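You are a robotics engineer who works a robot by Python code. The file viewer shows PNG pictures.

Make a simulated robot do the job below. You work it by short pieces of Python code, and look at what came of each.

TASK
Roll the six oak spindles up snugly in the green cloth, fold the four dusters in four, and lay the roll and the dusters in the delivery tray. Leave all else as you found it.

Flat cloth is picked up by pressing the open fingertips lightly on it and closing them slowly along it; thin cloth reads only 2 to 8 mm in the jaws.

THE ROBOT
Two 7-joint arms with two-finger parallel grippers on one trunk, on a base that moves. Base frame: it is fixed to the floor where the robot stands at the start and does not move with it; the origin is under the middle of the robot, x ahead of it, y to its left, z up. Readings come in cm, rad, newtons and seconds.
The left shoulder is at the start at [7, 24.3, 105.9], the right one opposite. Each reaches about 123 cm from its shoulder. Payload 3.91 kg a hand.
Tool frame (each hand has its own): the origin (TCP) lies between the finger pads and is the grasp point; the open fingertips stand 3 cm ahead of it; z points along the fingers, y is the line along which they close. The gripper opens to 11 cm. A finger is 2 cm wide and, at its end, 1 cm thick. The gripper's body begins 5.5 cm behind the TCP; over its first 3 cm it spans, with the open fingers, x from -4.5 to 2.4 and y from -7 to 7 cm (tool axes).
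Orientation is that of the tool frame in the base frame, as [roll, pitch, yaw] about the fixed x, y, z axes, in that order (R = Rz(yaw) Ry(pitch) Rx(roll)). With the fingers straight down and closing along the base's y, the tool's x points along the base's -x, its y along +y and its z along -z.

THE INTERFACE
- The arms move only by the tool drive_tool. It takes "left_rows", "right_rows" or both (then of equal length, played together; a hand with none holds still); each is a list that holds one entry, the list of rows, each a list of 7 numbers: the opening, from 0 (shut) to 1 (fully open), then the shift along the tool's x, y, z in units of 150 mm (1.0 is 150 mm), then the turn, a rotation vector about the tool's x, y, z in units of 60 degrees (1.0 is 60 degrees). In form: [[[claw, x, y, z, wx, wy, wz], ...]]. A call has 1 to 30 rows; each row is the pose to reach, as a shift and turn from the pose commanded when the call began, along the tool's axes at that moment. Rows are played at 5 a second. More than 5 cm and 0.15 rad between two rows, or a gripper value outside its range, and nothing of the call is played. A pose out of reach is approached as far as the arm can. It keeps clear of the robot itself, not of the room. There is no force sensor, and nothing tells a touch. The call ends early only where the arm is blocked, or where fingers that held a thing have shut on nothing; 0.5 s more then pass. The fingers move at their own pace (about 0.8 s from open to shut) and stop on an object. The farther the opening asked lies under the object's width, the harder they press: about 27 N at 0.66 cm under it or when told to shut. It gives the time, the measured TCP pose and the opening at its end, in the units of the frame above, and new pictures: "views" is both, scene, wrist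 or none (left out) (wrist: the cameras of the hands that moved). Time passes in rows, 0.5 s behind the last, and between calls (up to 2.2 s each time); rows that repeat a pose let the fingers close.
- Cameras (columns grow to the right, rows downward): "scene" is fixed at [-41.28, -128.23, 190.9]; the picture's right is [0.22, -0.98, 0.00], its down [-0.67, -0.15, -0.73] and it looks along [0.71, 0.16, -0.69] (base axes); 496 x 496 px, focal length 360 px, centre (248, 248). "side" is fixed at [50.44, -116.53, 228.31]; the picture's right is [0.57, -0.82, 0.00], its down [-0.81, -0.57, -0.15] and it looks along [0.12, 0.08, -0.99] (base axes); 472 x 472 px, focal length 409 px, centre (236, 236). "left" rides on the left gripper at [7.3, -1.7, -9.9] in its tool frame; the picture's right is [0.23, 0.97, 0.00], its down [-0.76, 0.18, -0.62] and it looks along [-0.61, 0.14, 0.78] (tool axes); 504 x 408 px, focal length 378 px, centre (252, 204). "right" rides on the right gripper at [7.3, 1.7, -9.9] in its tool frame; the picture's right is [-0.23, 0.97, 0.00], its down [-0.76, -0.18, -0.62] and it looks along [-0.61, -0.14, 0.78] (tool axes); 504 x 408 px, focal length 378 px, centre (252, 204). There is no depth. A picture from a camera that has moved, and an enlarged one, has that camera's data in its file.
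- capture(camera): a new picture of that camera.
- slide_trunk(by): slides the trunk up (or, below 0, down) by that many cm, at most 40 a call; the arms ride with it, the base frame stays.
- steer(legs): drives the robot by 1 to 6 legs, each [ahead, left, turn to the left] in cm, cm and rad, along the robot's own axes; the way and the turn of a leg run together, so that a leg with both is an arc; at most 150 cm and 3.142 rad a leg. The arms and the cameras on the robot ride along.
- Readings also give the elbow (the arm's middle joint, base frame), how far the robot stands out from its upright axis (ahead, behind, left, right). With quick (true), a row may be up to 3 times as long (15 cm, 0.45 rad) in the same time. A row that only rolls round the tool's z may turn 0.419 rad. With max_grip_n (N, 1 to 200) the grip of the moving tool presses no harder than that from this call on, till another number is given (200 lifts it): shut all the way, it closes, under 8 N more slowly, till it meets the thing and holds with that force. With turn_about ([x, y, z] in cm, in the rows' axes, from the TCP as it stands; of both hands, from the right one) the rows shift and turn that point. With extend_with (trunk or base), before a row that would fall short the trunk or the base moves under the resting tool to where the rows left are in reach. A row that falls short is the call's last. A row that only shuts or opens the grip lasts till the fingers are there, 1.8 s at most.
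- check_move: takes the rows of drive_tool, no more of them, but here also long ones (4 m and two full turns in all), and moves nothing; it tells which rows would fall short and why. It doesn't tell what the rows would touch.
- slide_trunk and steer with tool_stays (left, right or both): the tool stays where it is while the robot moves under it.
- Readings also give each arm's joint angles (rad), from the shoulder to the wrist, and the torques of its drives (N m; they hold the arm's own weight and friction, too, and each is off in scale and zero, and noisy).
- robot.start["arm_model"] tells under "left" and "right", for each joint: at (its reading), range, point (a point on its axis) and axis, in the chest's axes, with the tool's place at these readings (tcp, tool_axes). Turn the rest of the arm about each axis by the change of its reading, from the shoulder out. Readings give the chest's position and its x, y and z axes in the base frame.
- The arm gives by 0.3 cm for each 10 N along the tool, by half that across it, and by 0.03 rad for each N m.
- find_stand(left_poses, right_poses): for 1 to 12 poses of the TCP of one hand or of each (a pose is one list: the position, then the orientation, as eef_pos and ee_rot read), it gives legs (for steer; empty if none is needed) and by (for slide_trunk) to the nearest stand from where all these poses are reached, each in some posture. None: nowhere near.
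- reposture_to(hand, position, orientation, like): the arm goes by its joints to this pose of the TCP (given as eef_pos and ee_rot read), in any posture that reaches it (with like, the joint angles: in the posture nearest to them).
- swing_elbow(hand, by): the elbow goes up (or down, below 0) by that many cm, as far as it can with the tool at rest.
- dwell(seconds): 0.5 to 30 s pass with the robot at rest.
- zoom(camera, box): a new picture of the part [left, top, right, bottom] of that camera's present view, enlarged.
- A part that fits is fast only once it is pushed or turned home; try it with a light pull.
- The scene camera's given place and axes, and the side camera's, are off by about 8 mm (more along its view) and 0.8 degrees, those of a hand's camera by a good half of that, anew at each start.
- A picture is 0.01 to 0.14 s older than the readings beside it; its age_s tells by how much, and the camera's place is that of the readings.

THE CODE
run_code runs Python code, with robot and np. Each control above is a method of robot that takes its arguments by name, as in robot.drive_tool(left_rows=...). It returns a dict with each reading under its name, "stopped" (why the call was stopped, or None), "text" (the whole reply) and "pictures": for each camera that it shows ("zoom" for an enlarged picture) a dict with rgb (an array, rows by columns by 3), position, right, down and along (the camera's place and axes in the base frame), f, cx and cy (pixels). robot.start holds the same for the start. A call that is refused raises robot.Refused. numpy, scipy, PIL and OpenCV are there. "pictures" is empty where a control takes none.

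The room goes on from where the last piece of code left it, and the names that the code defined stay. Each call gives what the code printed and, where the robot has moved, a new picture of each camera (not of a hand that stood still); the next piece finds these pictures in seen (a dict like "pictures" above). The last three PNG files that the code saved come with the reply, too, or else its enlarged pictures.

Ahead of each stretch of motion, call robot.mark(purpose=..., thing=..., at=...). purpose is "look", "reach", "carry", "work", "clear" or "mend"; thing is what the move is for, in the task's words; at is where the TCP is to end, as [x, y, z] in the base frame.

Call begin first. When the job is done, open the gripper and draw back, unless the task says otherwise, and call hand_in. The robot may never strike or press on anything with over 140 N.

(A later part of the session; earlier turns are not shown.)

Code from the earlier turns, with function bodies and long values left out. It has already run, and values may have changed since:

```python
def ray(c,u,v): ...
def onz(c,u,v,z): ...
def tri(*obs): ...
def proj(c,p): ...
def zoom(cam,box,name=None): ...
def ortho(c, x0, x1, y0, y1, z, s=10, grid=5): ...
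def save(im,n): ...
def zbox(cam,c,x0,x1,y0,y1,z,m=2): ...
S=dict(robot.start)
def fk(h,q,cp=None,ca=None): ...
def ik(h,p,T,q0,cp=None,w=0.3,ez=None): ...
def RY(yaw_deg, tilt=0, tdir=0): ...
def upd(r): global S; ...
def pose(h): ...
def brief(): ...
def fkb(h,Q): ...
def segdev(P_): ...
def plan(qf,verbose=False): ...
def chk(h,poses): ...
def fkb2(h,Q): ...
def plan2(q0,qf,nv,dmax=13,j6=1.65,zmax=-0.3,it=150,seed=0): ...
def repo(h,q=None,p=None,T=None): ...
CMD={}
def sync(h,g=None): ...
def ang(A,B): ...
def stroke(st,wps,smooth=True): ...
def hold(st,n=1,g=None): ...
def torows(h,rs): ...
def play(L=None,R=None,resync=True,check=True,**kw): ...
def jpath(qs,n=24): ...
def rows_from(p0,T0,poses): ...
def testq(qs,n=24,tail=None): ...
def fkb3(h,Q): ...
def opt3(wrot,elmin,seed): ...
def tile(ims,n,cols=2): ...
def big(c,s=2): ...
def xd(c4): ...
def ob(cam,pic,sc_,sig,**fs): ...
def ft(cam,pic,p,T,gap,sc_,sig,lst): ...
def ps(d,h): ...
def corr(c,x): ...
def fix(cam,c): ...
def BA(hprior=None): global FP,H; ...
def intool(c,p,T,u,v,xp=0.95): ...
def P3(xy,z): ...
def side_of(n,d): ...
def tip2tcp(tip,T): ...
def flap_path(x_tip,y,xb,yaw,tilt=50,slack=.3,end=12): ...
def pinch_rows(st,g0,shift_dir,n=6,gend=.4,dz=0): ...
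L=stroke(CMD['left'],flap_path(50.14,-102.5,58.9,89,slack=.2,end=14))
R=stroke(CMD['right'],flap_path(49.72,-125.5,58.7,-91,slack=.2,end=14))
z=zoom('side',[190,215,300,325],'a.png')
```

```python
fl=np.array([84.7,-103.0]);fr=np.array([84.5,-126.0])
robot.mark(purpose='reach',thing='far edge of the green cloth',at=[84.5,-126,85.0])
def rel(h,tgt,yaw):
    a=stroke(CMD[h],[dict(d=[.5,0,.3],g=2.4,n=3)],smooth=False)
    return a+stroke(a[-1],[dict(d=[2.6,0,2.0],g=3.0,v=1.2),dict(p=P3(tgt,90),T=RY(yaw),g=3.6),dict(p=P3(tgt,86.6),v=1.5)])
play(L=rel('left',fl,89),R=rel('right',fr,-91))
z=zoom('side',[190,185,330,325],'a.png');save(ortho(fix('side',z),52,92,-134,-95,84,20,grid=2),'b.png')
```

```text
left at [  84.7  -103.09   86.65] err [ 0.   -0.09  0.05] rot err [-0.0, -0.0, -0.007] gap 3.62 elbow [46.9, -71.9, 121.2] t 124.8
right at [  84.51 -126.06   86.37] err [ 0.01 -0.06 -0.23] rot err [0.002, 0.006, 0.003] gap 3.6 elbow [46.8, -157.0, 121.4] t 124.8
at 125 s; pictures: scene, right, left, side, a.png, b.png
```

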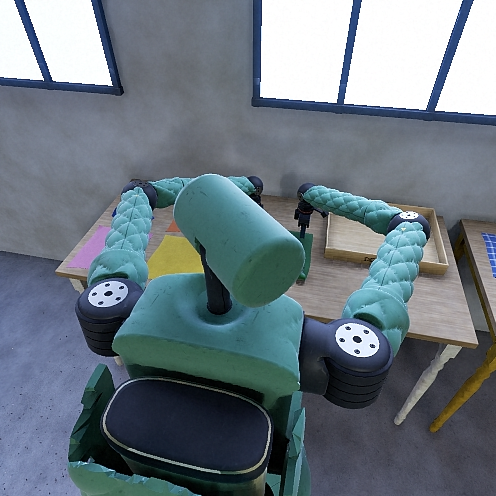

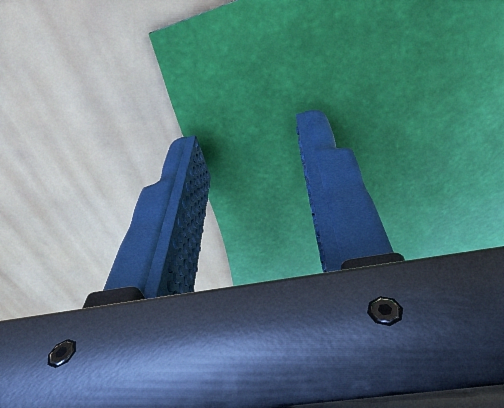

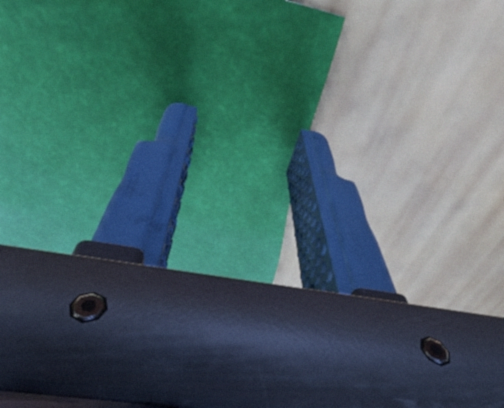

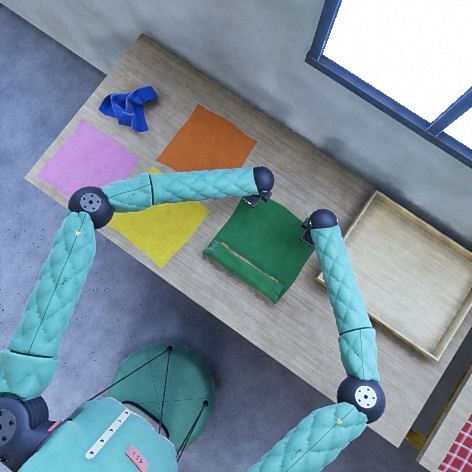

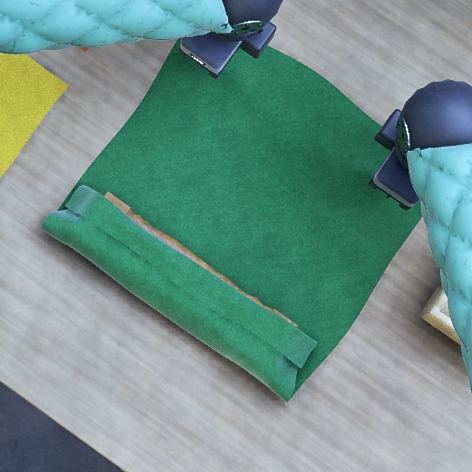

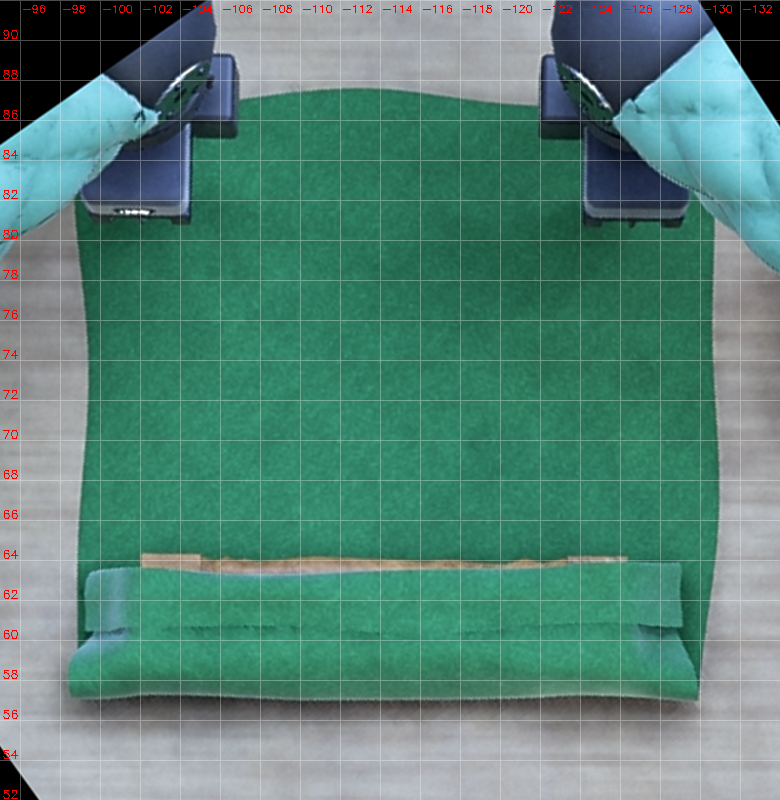

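```python
robot.mark(purpose='mend',thing='turned-back hem of the green cloth',at=[62,-124.7,88.9])
hl=np.array([62.0,-103.8]);hr=np.array([62.1,-124.7])
L=stroke(CMD['left'],[dict(p=[76,-103.3,91],v=3.5),dict(p=P3(hl,90.6),T=RY(89),g=1.9,v=3.5)])
R=stroke(CMD['right'],[dict(p=[76,-125.5,91],v=3.5),dict(p=P3(hr,90.6),T=RY(-91),g=1.9,v=3.5)])
play(L=L,R=R)
l=robot.capture(camera='left')['pictures']['left'];r=robot.capture(camera='right')['pictures']['right']
tile([ortho(fix('left',l),55,69,-110,-96,86.0,35,grid=1),ortho(fix('right',r),55,69,-132,-118,86.0,35,grid=1)],'b.png')
tile([zoom('left',[110,0,390,227])['rgb'],zoom('right',[110,0,390,227])['rgb']],'a.png')
```

```text
left at [  62.05 -103.85   90.56] err [ 0.05 -0.05 -0.04] rot err [-0.003, 0.004, -0.0] gap 1.94 elbow [41.1, -60.1, 124.7] t 127.1
right at [  62.08 -124.64   90.59] err [-0.02  0.06 -0.01] rot err [-0.0, -0.004, 0.002] gap 1.91 elbow [41.7, -168.4, 125.3] t 127.1
at 127 s; pictures: scene, right, left, side, b.png, a.png
```

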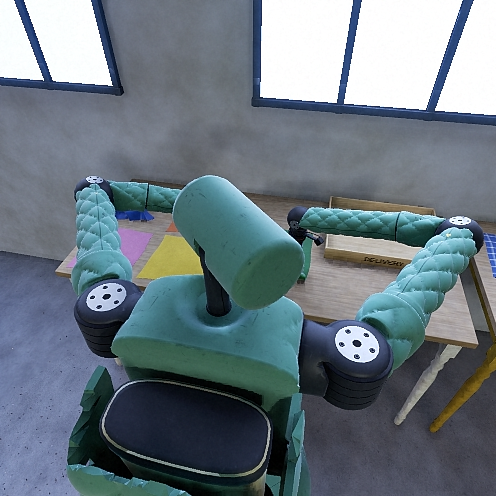

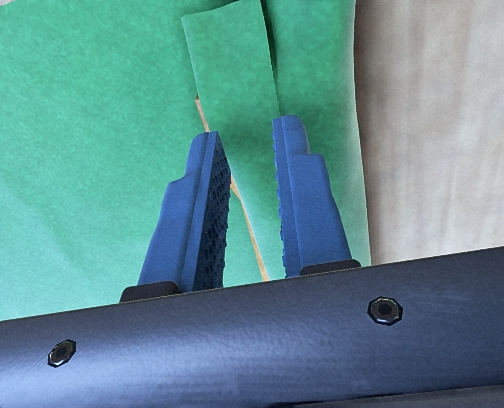

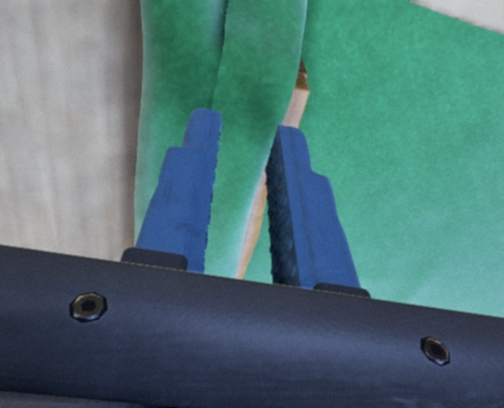

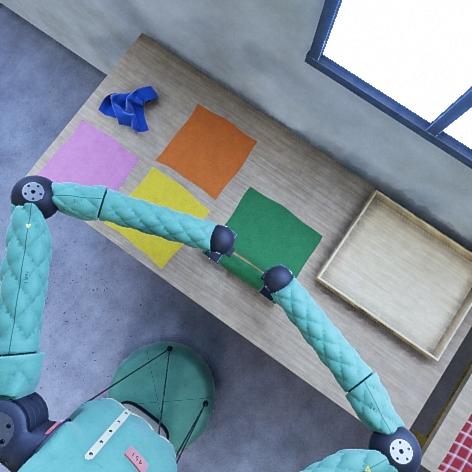

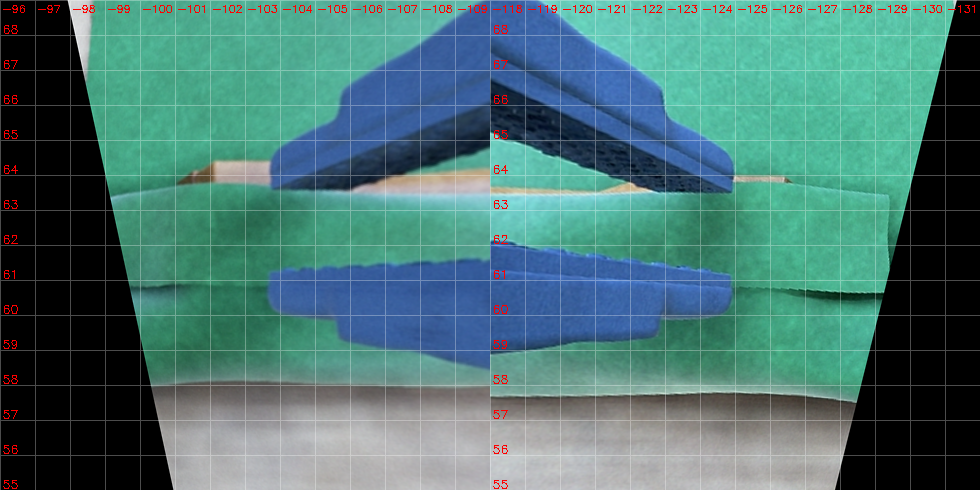

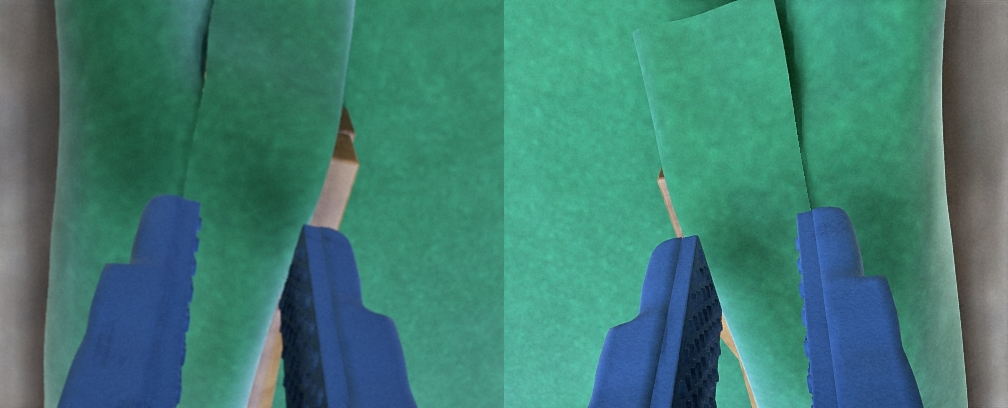

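```python
hl=np.array([62.32,-103.8]);hr=np.array([62.28,-124.7])
L=stroke(CMD['left'],[dict(p=P3(hl,88.84),T=RY(89),v=.5)]);R=stroke(CMD['right'],[dict(p=P3(hr,88.82),T=RY(-91),v=.5)])
L=[(p,T,1.6) for p,T,g in L];R=[(p,T,1.6) for p,T,g in R]
play(L=L,R=R,resync=False)
```

```text
left at [  62.26 -103.78   88.9 ] err [-0.06  0.02  0.06] rot err [-0.002, -0.004, -0.0] gap 1.62 elbow [41.2, -60.3, 123.8] t 128.8
right at [  62.25 -124.69   88.9 ] err [-0.03  0.01  0.08] rot err [-0.0, -0.0, -0.007] gap 1.62 elbow [41.8, -168.2, 124.2] t 128.8
at 129 s; pictures: scene, right, left, side
```

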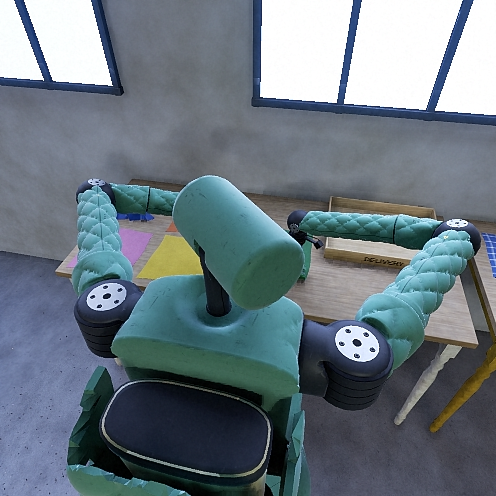

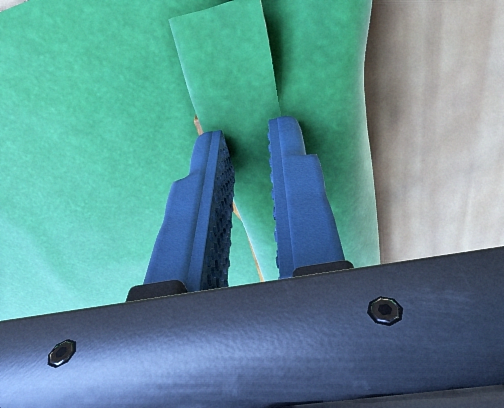

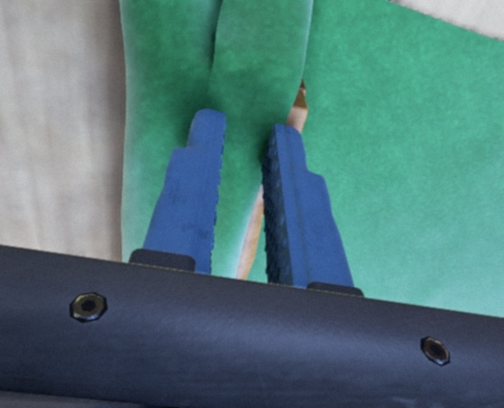

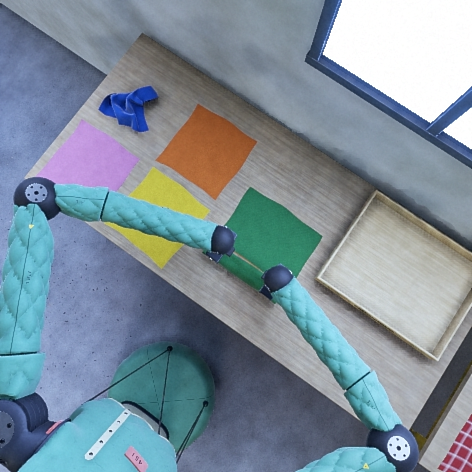

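```python
def lower(st,dz): return (st[0]-np.array([0,0,dz]),st[1],st[2])
l0=lower(CMD['left'],.08);r0=lower(CMD['right'],.06)
L=[l0]+pinch_rows(l0,1.6,[1,0,0],n=4,gend=.25);R=[r0]+pinch_rows(r0,1.6,[1,0,0],n=4,gend=.25)
L+=stroke(L[-1],[dict(d=[.3,0,.7],n=2)]);R+=stroke(R[-1],[dict(d=[.3,0,.7],n=2)])
play(L=L,R=R,resync=False)
tile([zoom('left',[110,0,390,227])['rgb'],zoom('right',[110,0,390,227])['rgb']],'a.png')
z=zoom('side',[195,220,295,320],'b.png')
```

```text
left at [  63.21 -103.79   89.47] err [-0.08  0.01  0.01] rot err [-0.002, -0.007, -0.0] gap 0.14 elbow [41.5, -60.7, 124.5] t 132.3
right at [  63.26 -124.7    89.5 ] err [0.01 0.   0.04] rot err [-0.002, 0.007, -0.006] gap 0.0 elbow [42.1, -167.8, 124.9] t 132.3
at 133 s; pictures: scene, right, left, side, a.png, b.png
```

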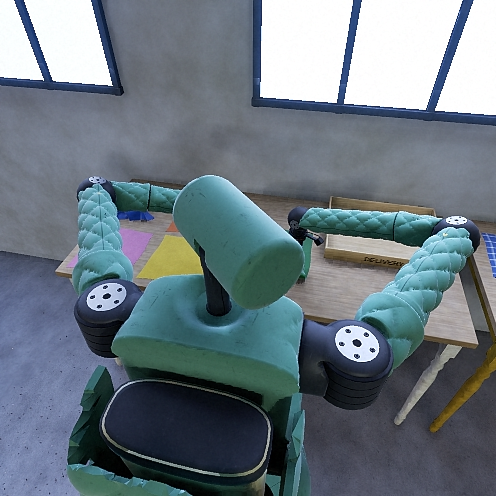

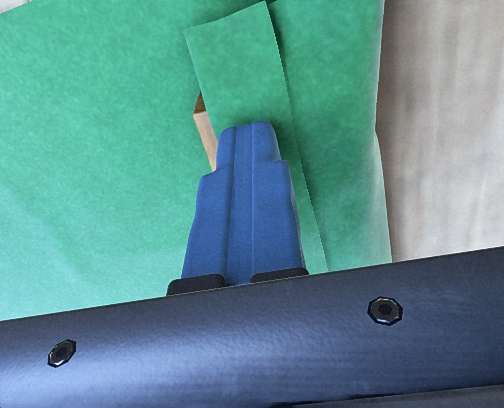

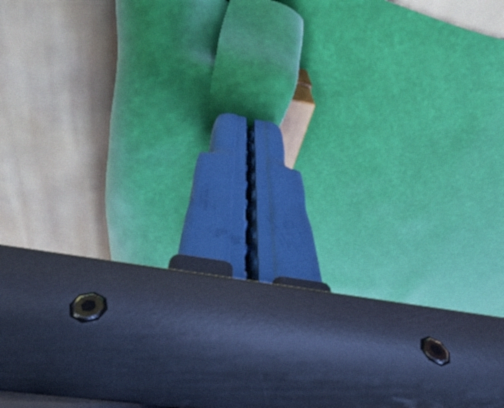

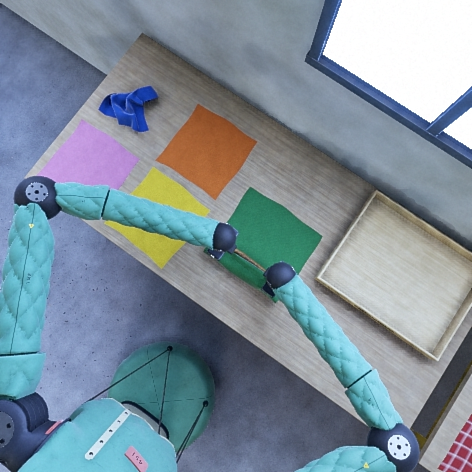

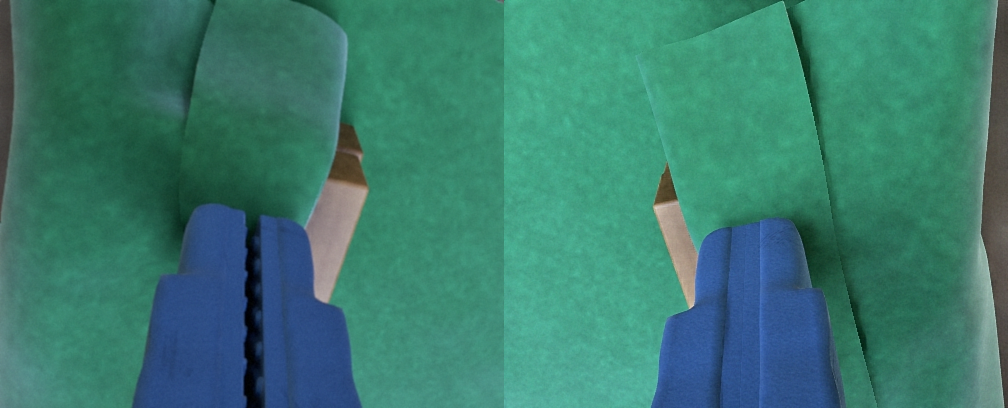

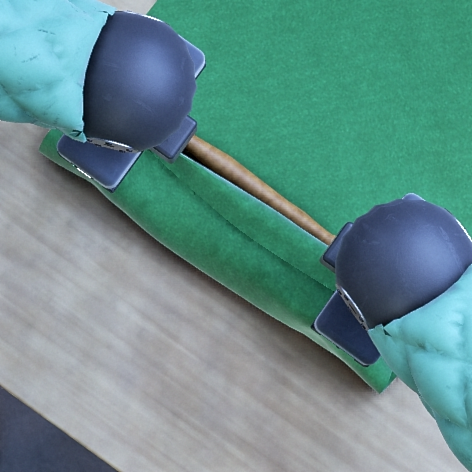

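```python
save(ortho(fix('right',seen['right']),55,69,-132,-118,86.0,35,grid=1),'a.png')
save(ortho(fix('left',seen['left']),55,69,-110,-96,86.3,35,grid=1),'b.png')
save(ortho(fix('side',z),52,70,-132,-96,86,25,grid=2),'c.png')
```

```text
at 133 s; pictures: a.png, b.png, c.png
```

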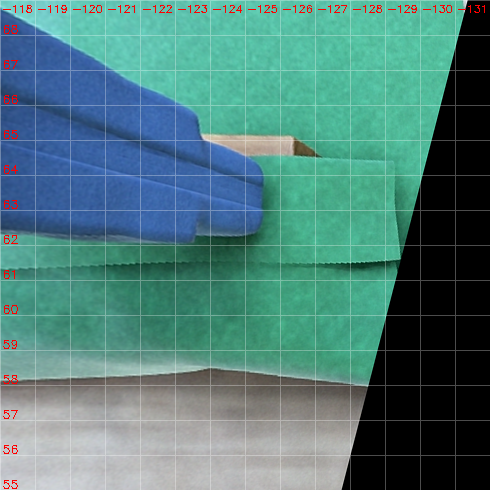

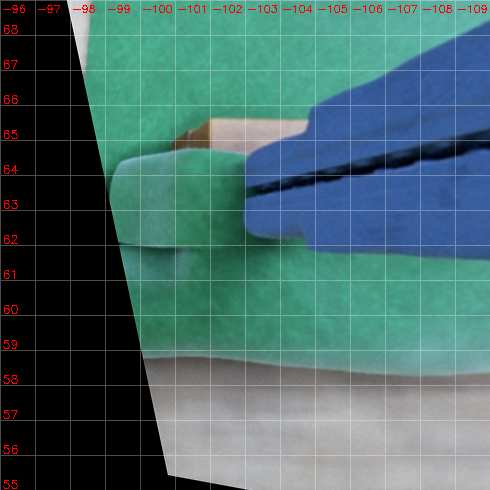

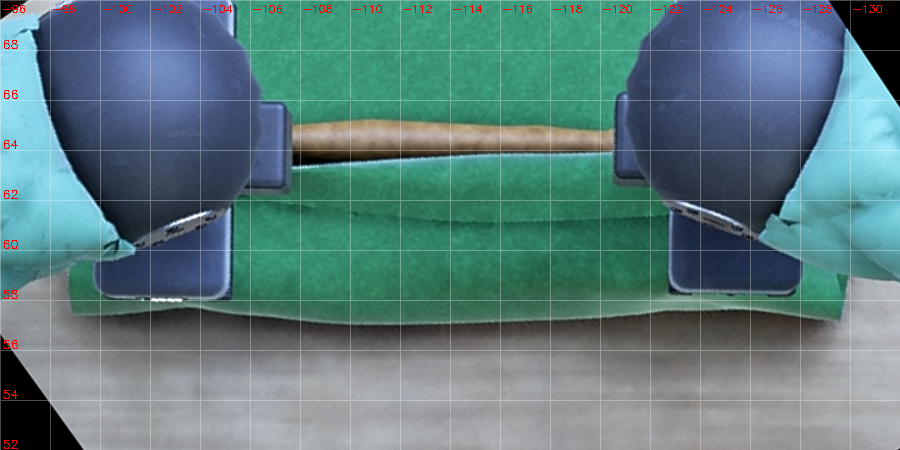

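```python
zl=zoom('left',[260,40,360,160]);zr=zoom('right',[160,60,260,180])
tile([zl['rgb'],zr['rgb']],'a.png')
z=zoom('side',[180,180,330,330]);save(ortho(fix('side',z),52,92,-134,-95,82.1,20,grid=2),'b.png')
print(zl['f'],zl['cx'],zl['cy'],zl['rgb'].shape)
```

```text
1283.8 54.8 557.6 (408, 504, 3)
at 133 s; pictures: a.png, b.png
```

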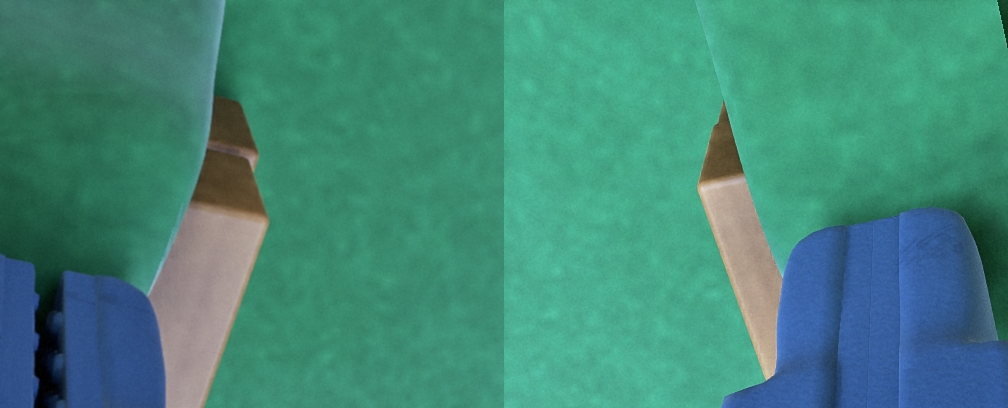

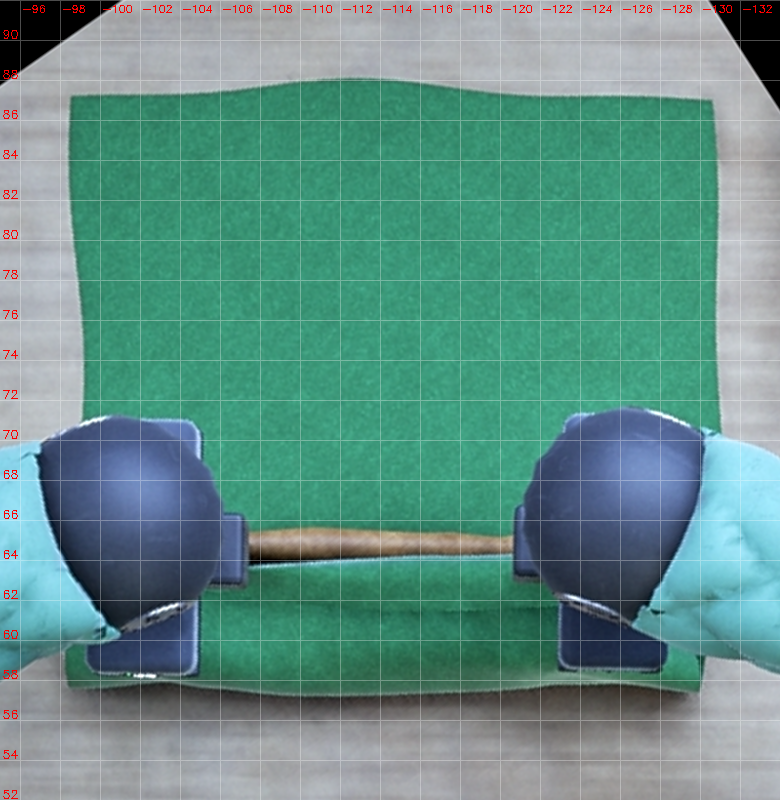

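```python
sync('left');sync('right')
L=stroke(CMD['left'],[dict(d=[2.8,0,.6],v=.7)])
R=stroke(CMD['right'],[dict(p=[63.2,-127.9,90.3],g=4.4,n=4)])
play(L=L,R=R)
z=zoom('side',[195,220,295,320]);save(ortho(fix('side',z),52,72,-132,-96,86,25,grid=2),'c.png')
```

```text
left at [  65.99 -103.82   90.02] err [-0.02 -0.03 -0.05] rot err [0.0, 0.0, 0.0] gap 0.14 elbow [42.1, -61.5, 124.5] t 134.4
right at [  63.19 -127.88   90.32] err [-0.01  0.02  0.02] rot err [-0.007, 0.0, 0.002] gap 4.35 elbow [40.5, -170.2, 125.4] t 134.4
at 134 s; pictures: scene, right, left, side, c.png
```

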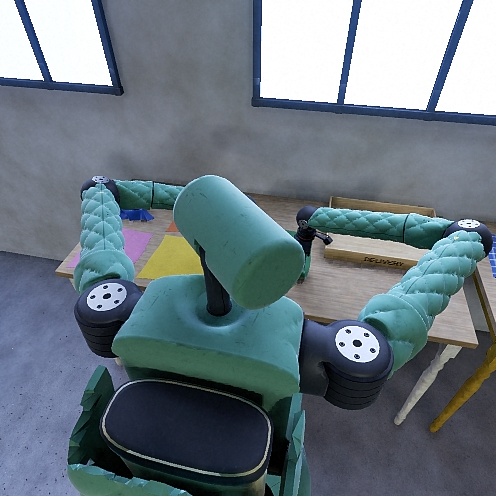

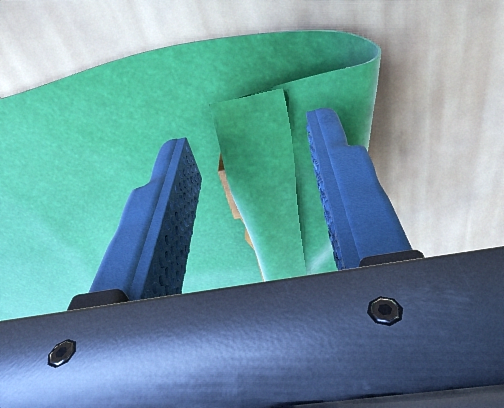

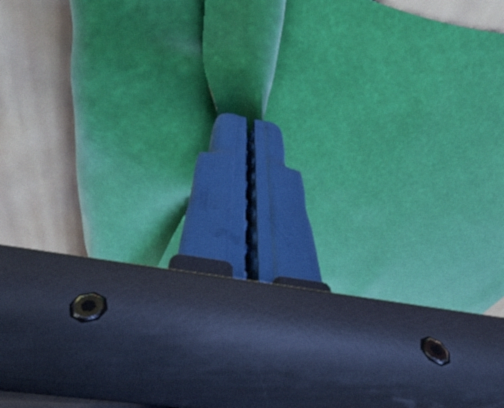

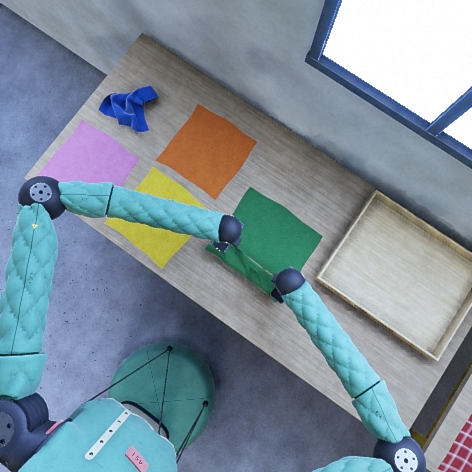

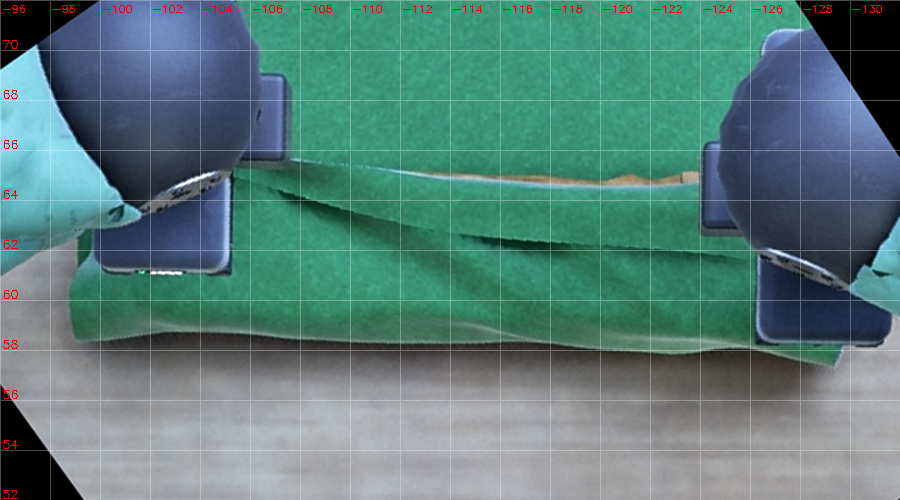

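```python
R=stroke(CMD['right'],[dict(p=[63.4,-127.75,87.7],v=.9)])
p,T,g=R[-1]
R+=[(p+np.array([.12*i,0,0]),T,max(0,4.35-.73*i)) for i in range(1,7)]
R+=hold(R[-1],2)
play(R=R)
zoom('right',[110,0,390,227],'a.png')
```

```text
right at [  64.08 -127.75   87.7 ] err [-0.04  0.    0.  ] rot err [0.004, -0.005, 0.0] gap 0.26 elbow [40.9, -169.4, 124.1] t 137.1
at 137 s; pictures: scene, right, side, a.png
```

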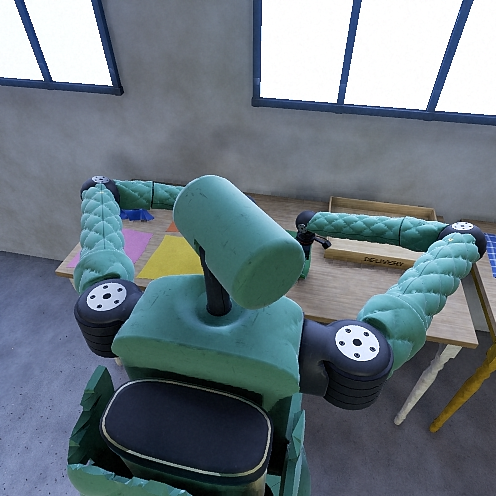

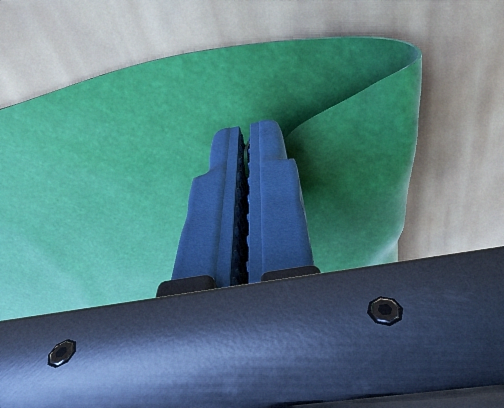

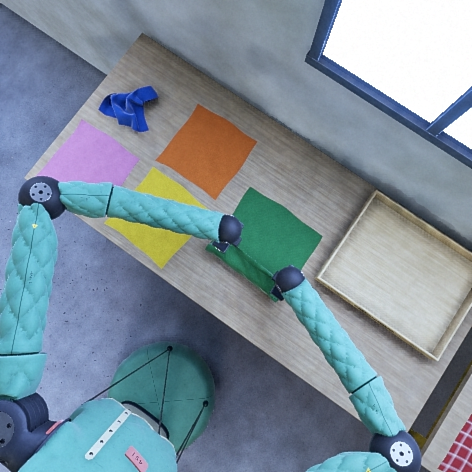

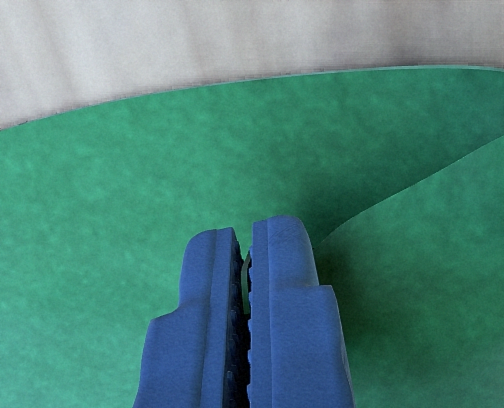

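```python
TL=RY(89,30,0);TR=RY(-91,30,0)
L=stroke(CMD['left'],[dict(p=tip2tcp([68.2,-103.6,86.2],TL),T=TL,n=6)])
R=stroke(CMD['right'],[dict(d=[.6,-.1,1.5],n=2),dict(p=tip2tcp([67.0,-127.9,86.2],TR),T=TR,n=4.5)])
play(L=L,R=R)
z=zoom('side',[195,215,300,320],'b.png');save(ortho(fix('side',z),52,74,-132,-96,85.7,25,grid=2),'c.png')
```

```text
left at [  69.71 -103.54   88.8 ] err [0.01 0.06 0.  ] rot err [-0.0, 0.0, 0.004] gap 0.14 elbow [45.4, -68.3, 120.8] t 139.5
right at [  68.51 -127.86   88.78] err [ 0.01  0.04 -0.02] rot err [-0.0, 0.005, 0.001] gap 0.26 elbow [44.5, -162.8, 121.7] t 139.5
at 140 s; pictures: scene, right, left, side, b.png, c.png
```

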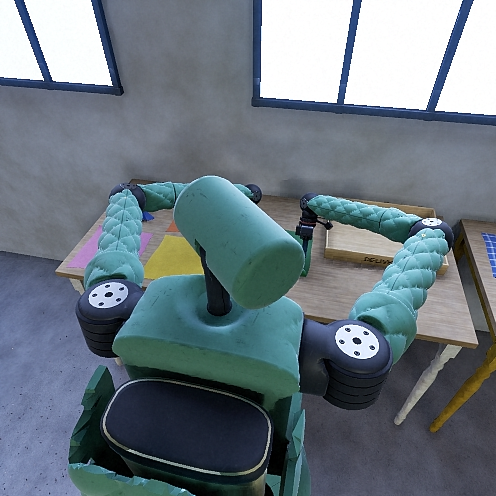

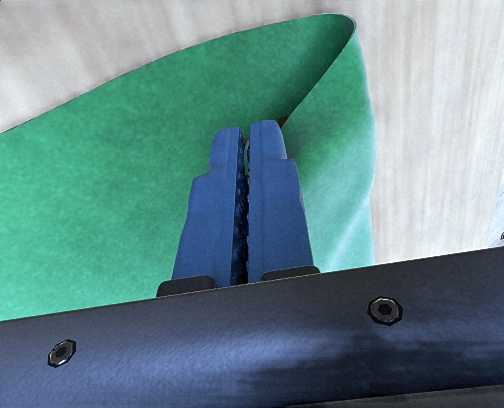

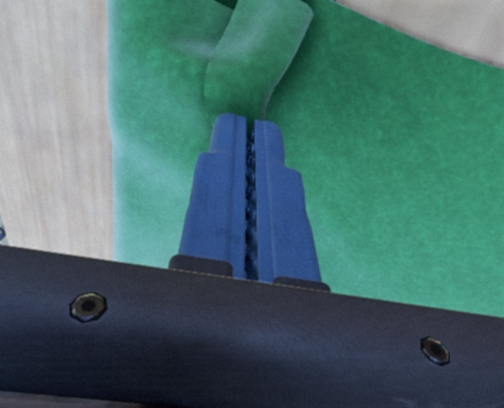

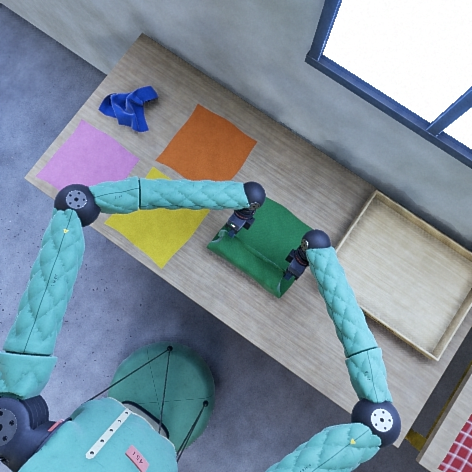

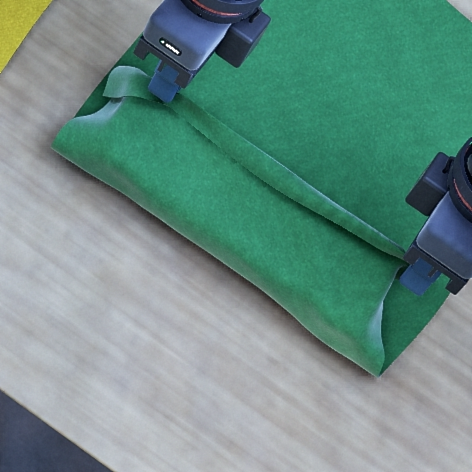

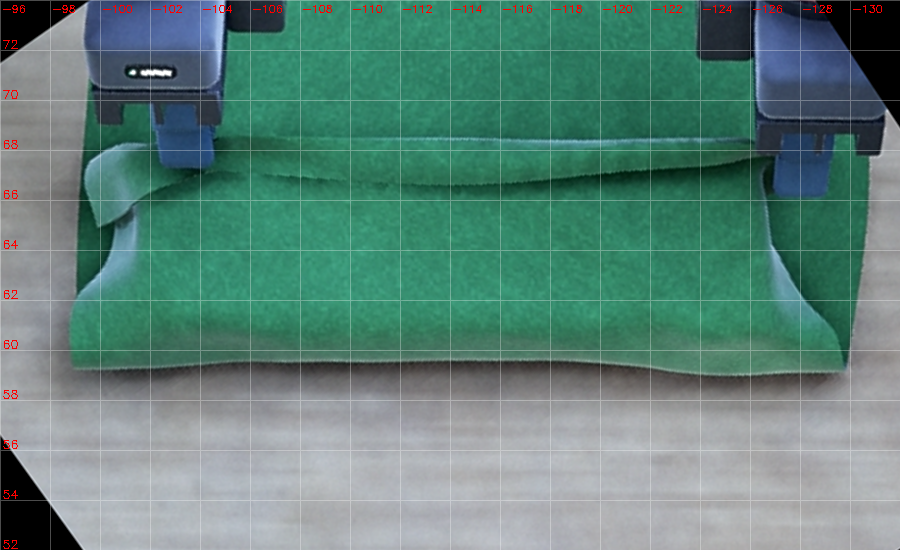

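```python
def rel(h,tgt,yaw,dx):
    a=stroke(CMD[h],[dict(d=[dx,0,-1.2],n=2),dict(d=[.6,0,-.1],g=2.2,n=3)],smooth=False)
    return a+stroke(a[-1],[dict(d=[2.2,0,2.6],g=2.8,v=1.2),dict(p=P3(tgt,89),T=RY(yaw),g=3.6),dict(p=P3(tgt,86.6),v=1.5)])
robot.mark(purpose='reach',thing='far edge of the green cloth',at=[84.3,-126,85.0])
fl=np.array([84.4,-103.0]);fr=np.array([84.2,-126.0])
play(L=rel('left',fl,89,-.2),R=rel('right',fr,-91,0))
z=zoom('side',[190,200,320,330],'b.png');save(ortho(fix('side',z),52,80,-134,-95,84,22,grid=2),'c.png')
l=robot.capture(camera='left')['pictures']['left'];r=robot.capture(camera='right')['pictures']['right']
tile([ortho(fix('left',l),77,91,-110,-96,82.1,35,grid=1),ortho(fix('right',r),77,91,-133,-119,82.1,35,grid=1)],'a.png')
```

```text
left at [  84.46 -103.     86.61] err [0.06 0.   0.01] rot err [0.002, 0.002, -0.001] gap 3.57 elbow [46.9, -71.8, 121.6] t 143.2
right at [  84.21 -126.01   86.62] err [ 0.01 -0.01  0.02] rot err [-0.0, -0.004, 0.002] gap 3.6 elbow [46.8, -157.3, 122.1] t 143.2
at 143 s; pictures: scene, right, left, side, b.png, c.png, a.png
```

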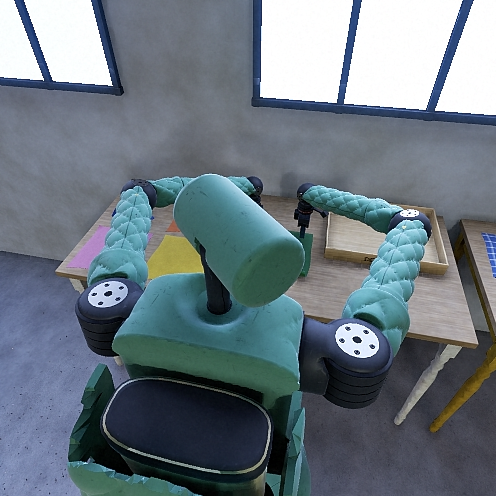

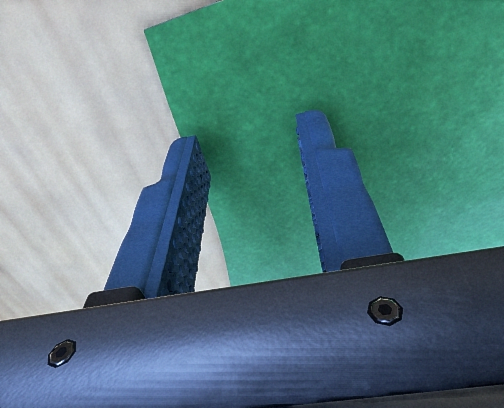

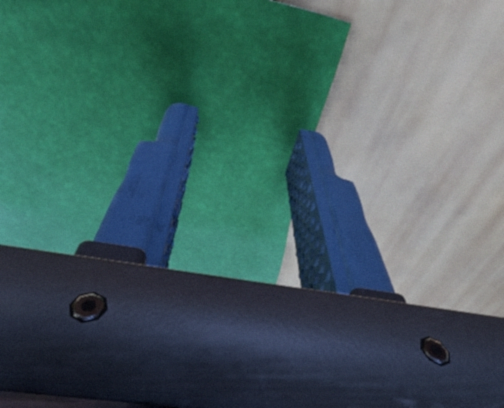

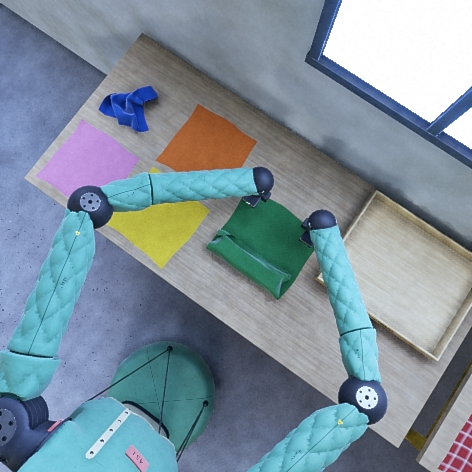

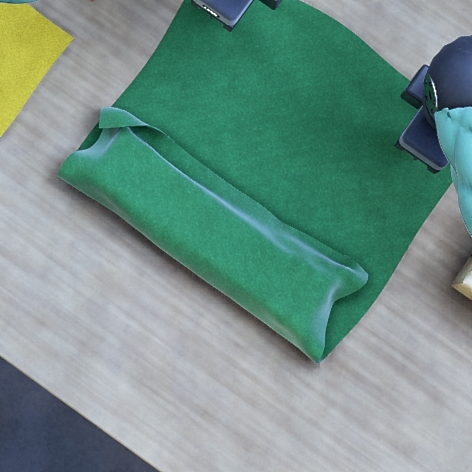

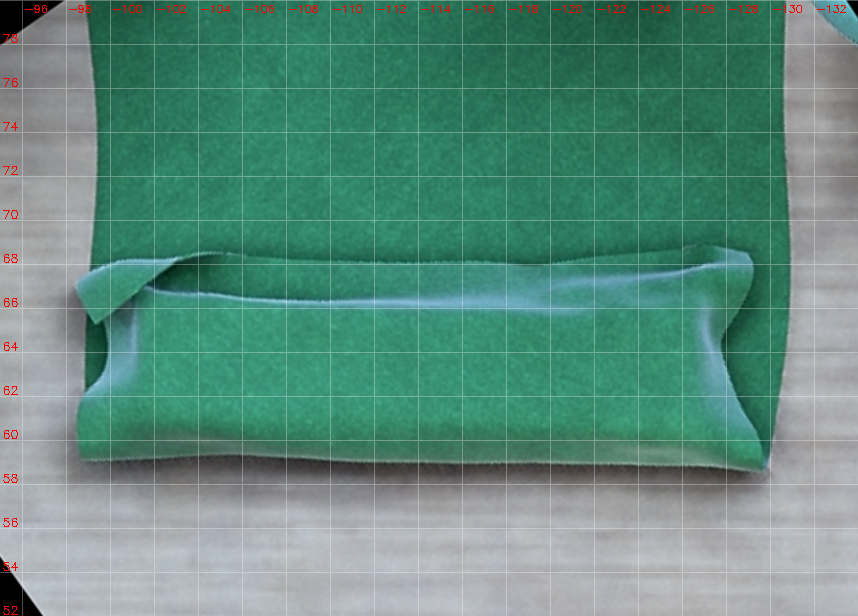

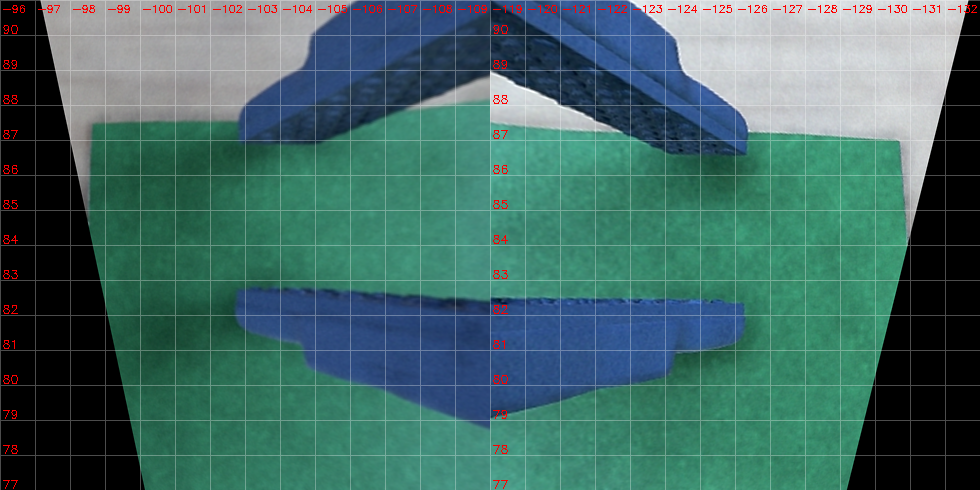

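```python
fl=np.array([84.55,-103.0]);fr=np.array([84.25,-126.0])
L=stroke(CMD['left'],[dict(p=P3(fl,84.9),T=RY(89),v=.6)]);R=stroke(CMD['right'],[dict(p=P3(fr,84.88),T=RY(-91),v=.6)])
L+=pinch_rows(L[-1],3.6,[-1,0,0],gend=.25);R+=pinch_rows(R[-1],3.6,[-1,0,0],gend=.25)
play(L=L,R=R,resync=False)
def far_path(x_tip,y,xf,xn,yaw,tilt=30,slack=.45):
    r0=x_tip-xf-slack;out=[]
    for a in np.linspace(0,90,10)[1:]: out.append([xf+r0*np.cos(np.radians(a)),y,82.15+r0*np.sin(np.radians(a))])
    r1=r0-3.9
    for a in np.linspace(90,178,9)[1:]: out.append([xf+.15+r1*np.cos(np.radians(a)),y,86.05+r1*np.sin(np.radians(a))])
    r2=r1-(xf+.15-xn)
    a1=np.degrees(np.arcsin((86.05-83.0)/r2))
    for a in np.linspace(180,180+a1,3)[1:]: out.append([xn+r2*np.cos(np.radians(a)),y,86.05+r2*np.sin(np.radians(a))])
    n=len(out);W=[]
    for i,t in enumerate(out):
        T=RY(yaw,tilt*(i+1)/n,180);W.append(dict(p=tip2tcp(t,T),T=T,n=1.25))
    return W
WL=far_path(CMD['left'][0][0],-103,65.7,59.9,89);WR=far_path(CMD['right'][0][0],-126,65.4,59.6,-91)
print(WL[-1]['p'],WR[-1]['p'])
```

```text
left at [  82.91 -103.08   85.16] err [ 0.03 -0.08  0.26] rot err [-0.002, -0.006, -0.001] gap 0.46 elbow [46.6, -71.0, 121.1] t 145.9
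right at [  82.74 -126.03   85.13] err [ 0.16 -0.03  0.25] rot err [-0.0, -0.007, -0.007] gap 0.58 elbow [46.5, -158.0, 121.6] t 145.9
[  52.24 -103.     85.6 ] [  51.94 -126.     85.6 ]
at 146 s; pictures: scene, right, left, side
```

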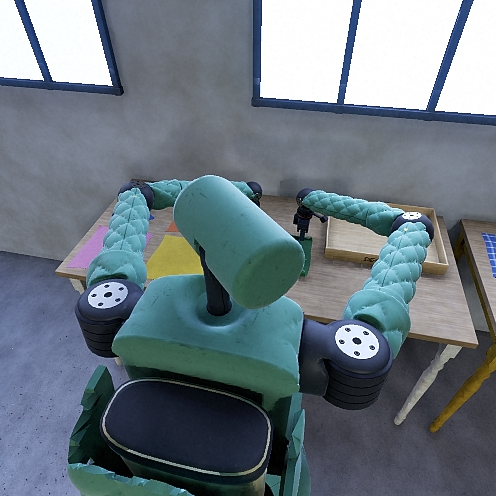

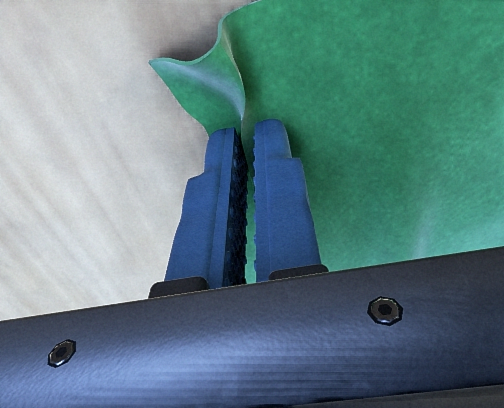

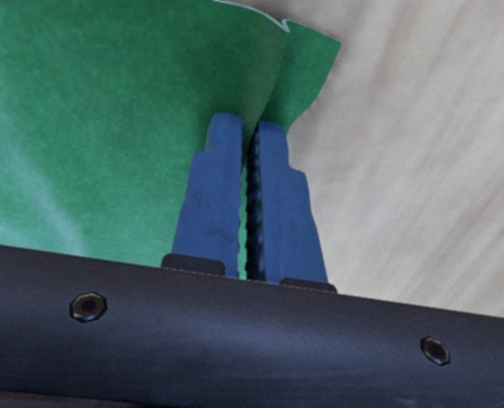

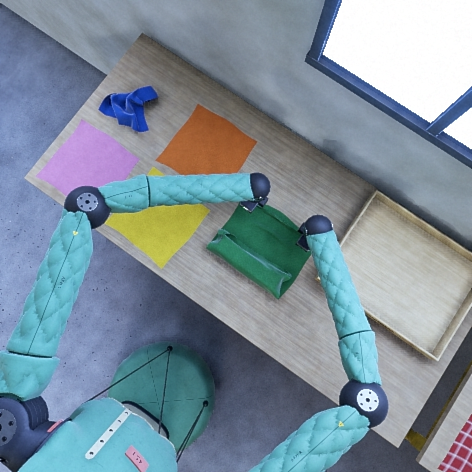

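```python
robot.mark(purpose='work',thing='green cloth: wind the long end round the spindles',at=[52,-126,85.6])
play(L=stroke(CMD['left'],WL),R=stroke(CMD['right'],WR))
z=zoom('side',[185,215,305,335],'b.png');save(ortho(fix('side',z),46,74,-134,-95,84,22,grid=2),'c.png')
```

```text
left at [  52.22 -103.01   85.6 ] err [-0.02 -0.01  0.  ] rot err [0.001, 0.005, 0.001] gap 0.2 elbow [38.1, -56.7, 121.1] t 151.5
right at [  51.91 -125.96   85.63] err [-0.03  0.04  0.03] rot err [0.003, 0.003, -0.004] gap 0.2 elbow [38.9, -172.0, 122.2] t 151.5
at 152 s; pictures: scene, right, left, side, b.png, c.png
```

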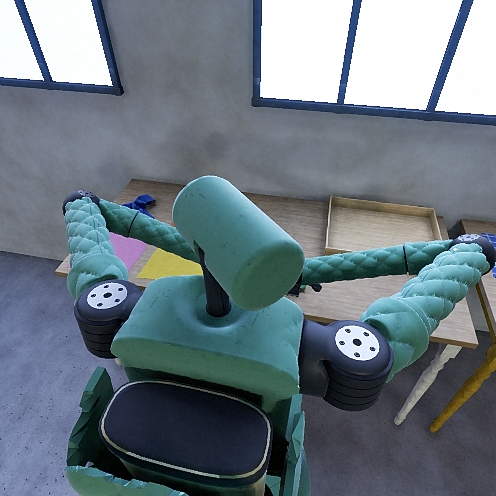

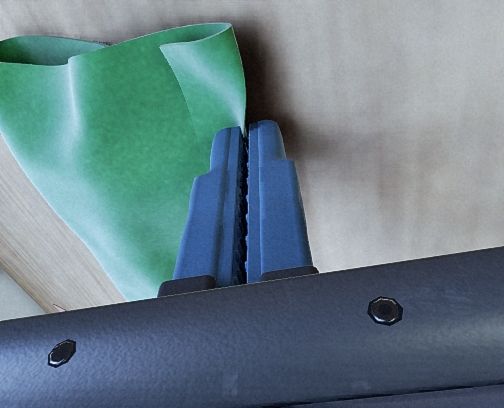

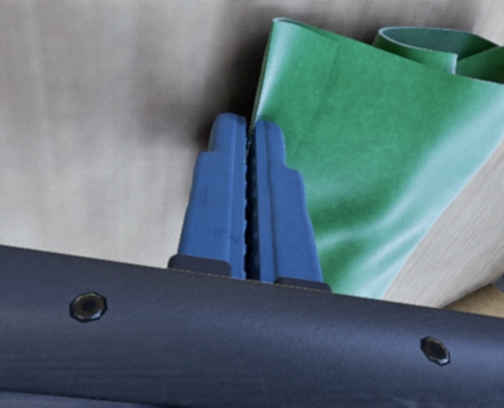

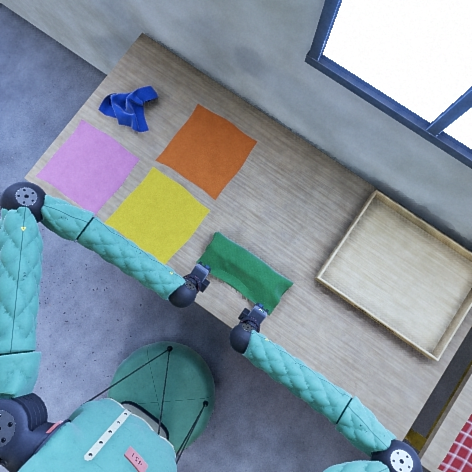

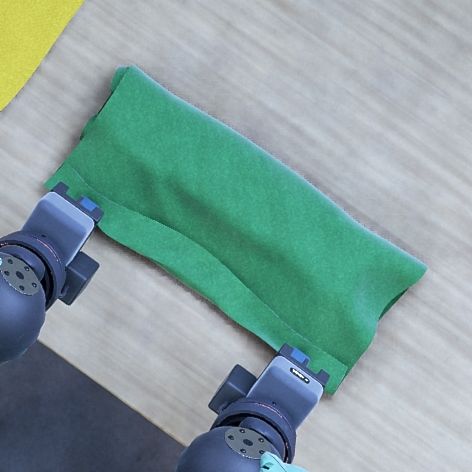

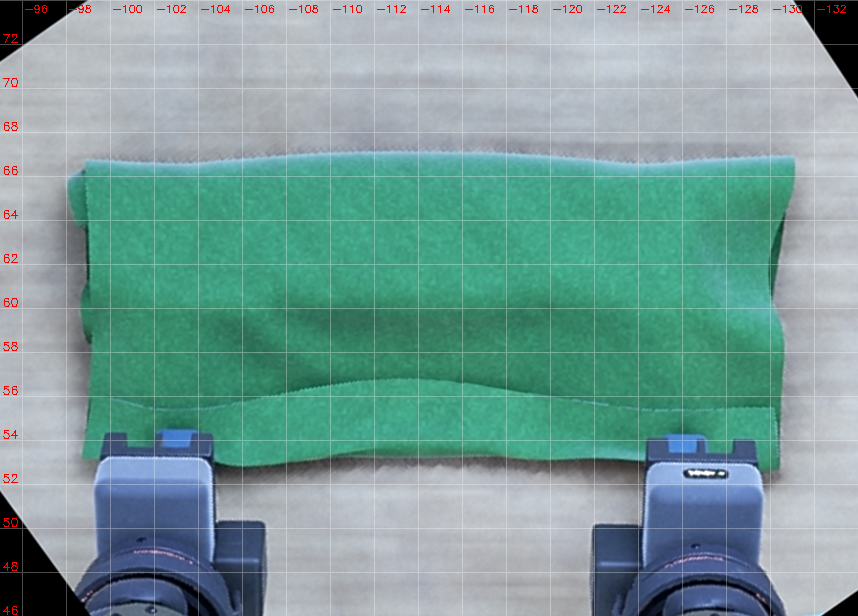

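```python
bl=np.array([62.85,-103.8]);br=np.array([62.55,-124.7])
def rel2(h,tgt,yaw):
    a=stroke(CMD[h],[dict(d=[-.8,0,0],n=2),dict(d=[-.6,0,.5],g=2.2,n=3)],smooth=False)
    return a,stroke(a[-1],[dict(d=[-1.2,0,3.5],g=3.5,v=1.5),dict(p=P3(tgt+[-3,0],91.5),g=9,T=RY(yaw,8,180),v=3),dict(p=P3(tgt,91),T=RY(yaw),g=10,v=2)])
a,b=rel2('left',bl,89);c,d=rel2('right',br,-91)
play(L=a,R=c,resync=False)
robot.mark(purpose='reach',thing='the wrapped bundle of spindles',at=[62.55,-124.7,85.5])
play(L=b,R=d)
z=zoom('side',[185,215,305,335],'b.png');save(ortho(fix('side',z),46,74,-134,-95,84,22,grid=2),'c.png')
```

```text
left at [  50.76 -103.07   86.07] err [-0.06 -0.06 -0.03] rot err [-0.0, -0.005, -0.0] gap 2.2 elbow [38.1, -56.6, 121.4] t 152.9
right at [  50.53 -125.94   86.14] err [0.02 0.02 0.01] rot err [-0.001, -0.001, 0.002] gap 2.2 elbow [38.7, -172.3, 122.1] t 152.9
left at [  62.81 -103.79   91.09] err [-0.04  0.01  0.09] rot err [-0.002, -0.0, -0.0] gap 10.0 elbow [41.6, -60.6, 126.5] t 155.4
right at [  62.57 -124.61   91.09] err [0.02 0.09 0.09] rot err [0.0, 0.0, -0.002] gap 9.98 elbow [42.2, -167.8, 127.4] t 155.4
at 155 s; pictures: scene, right, left, side, b.png, c.png
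```

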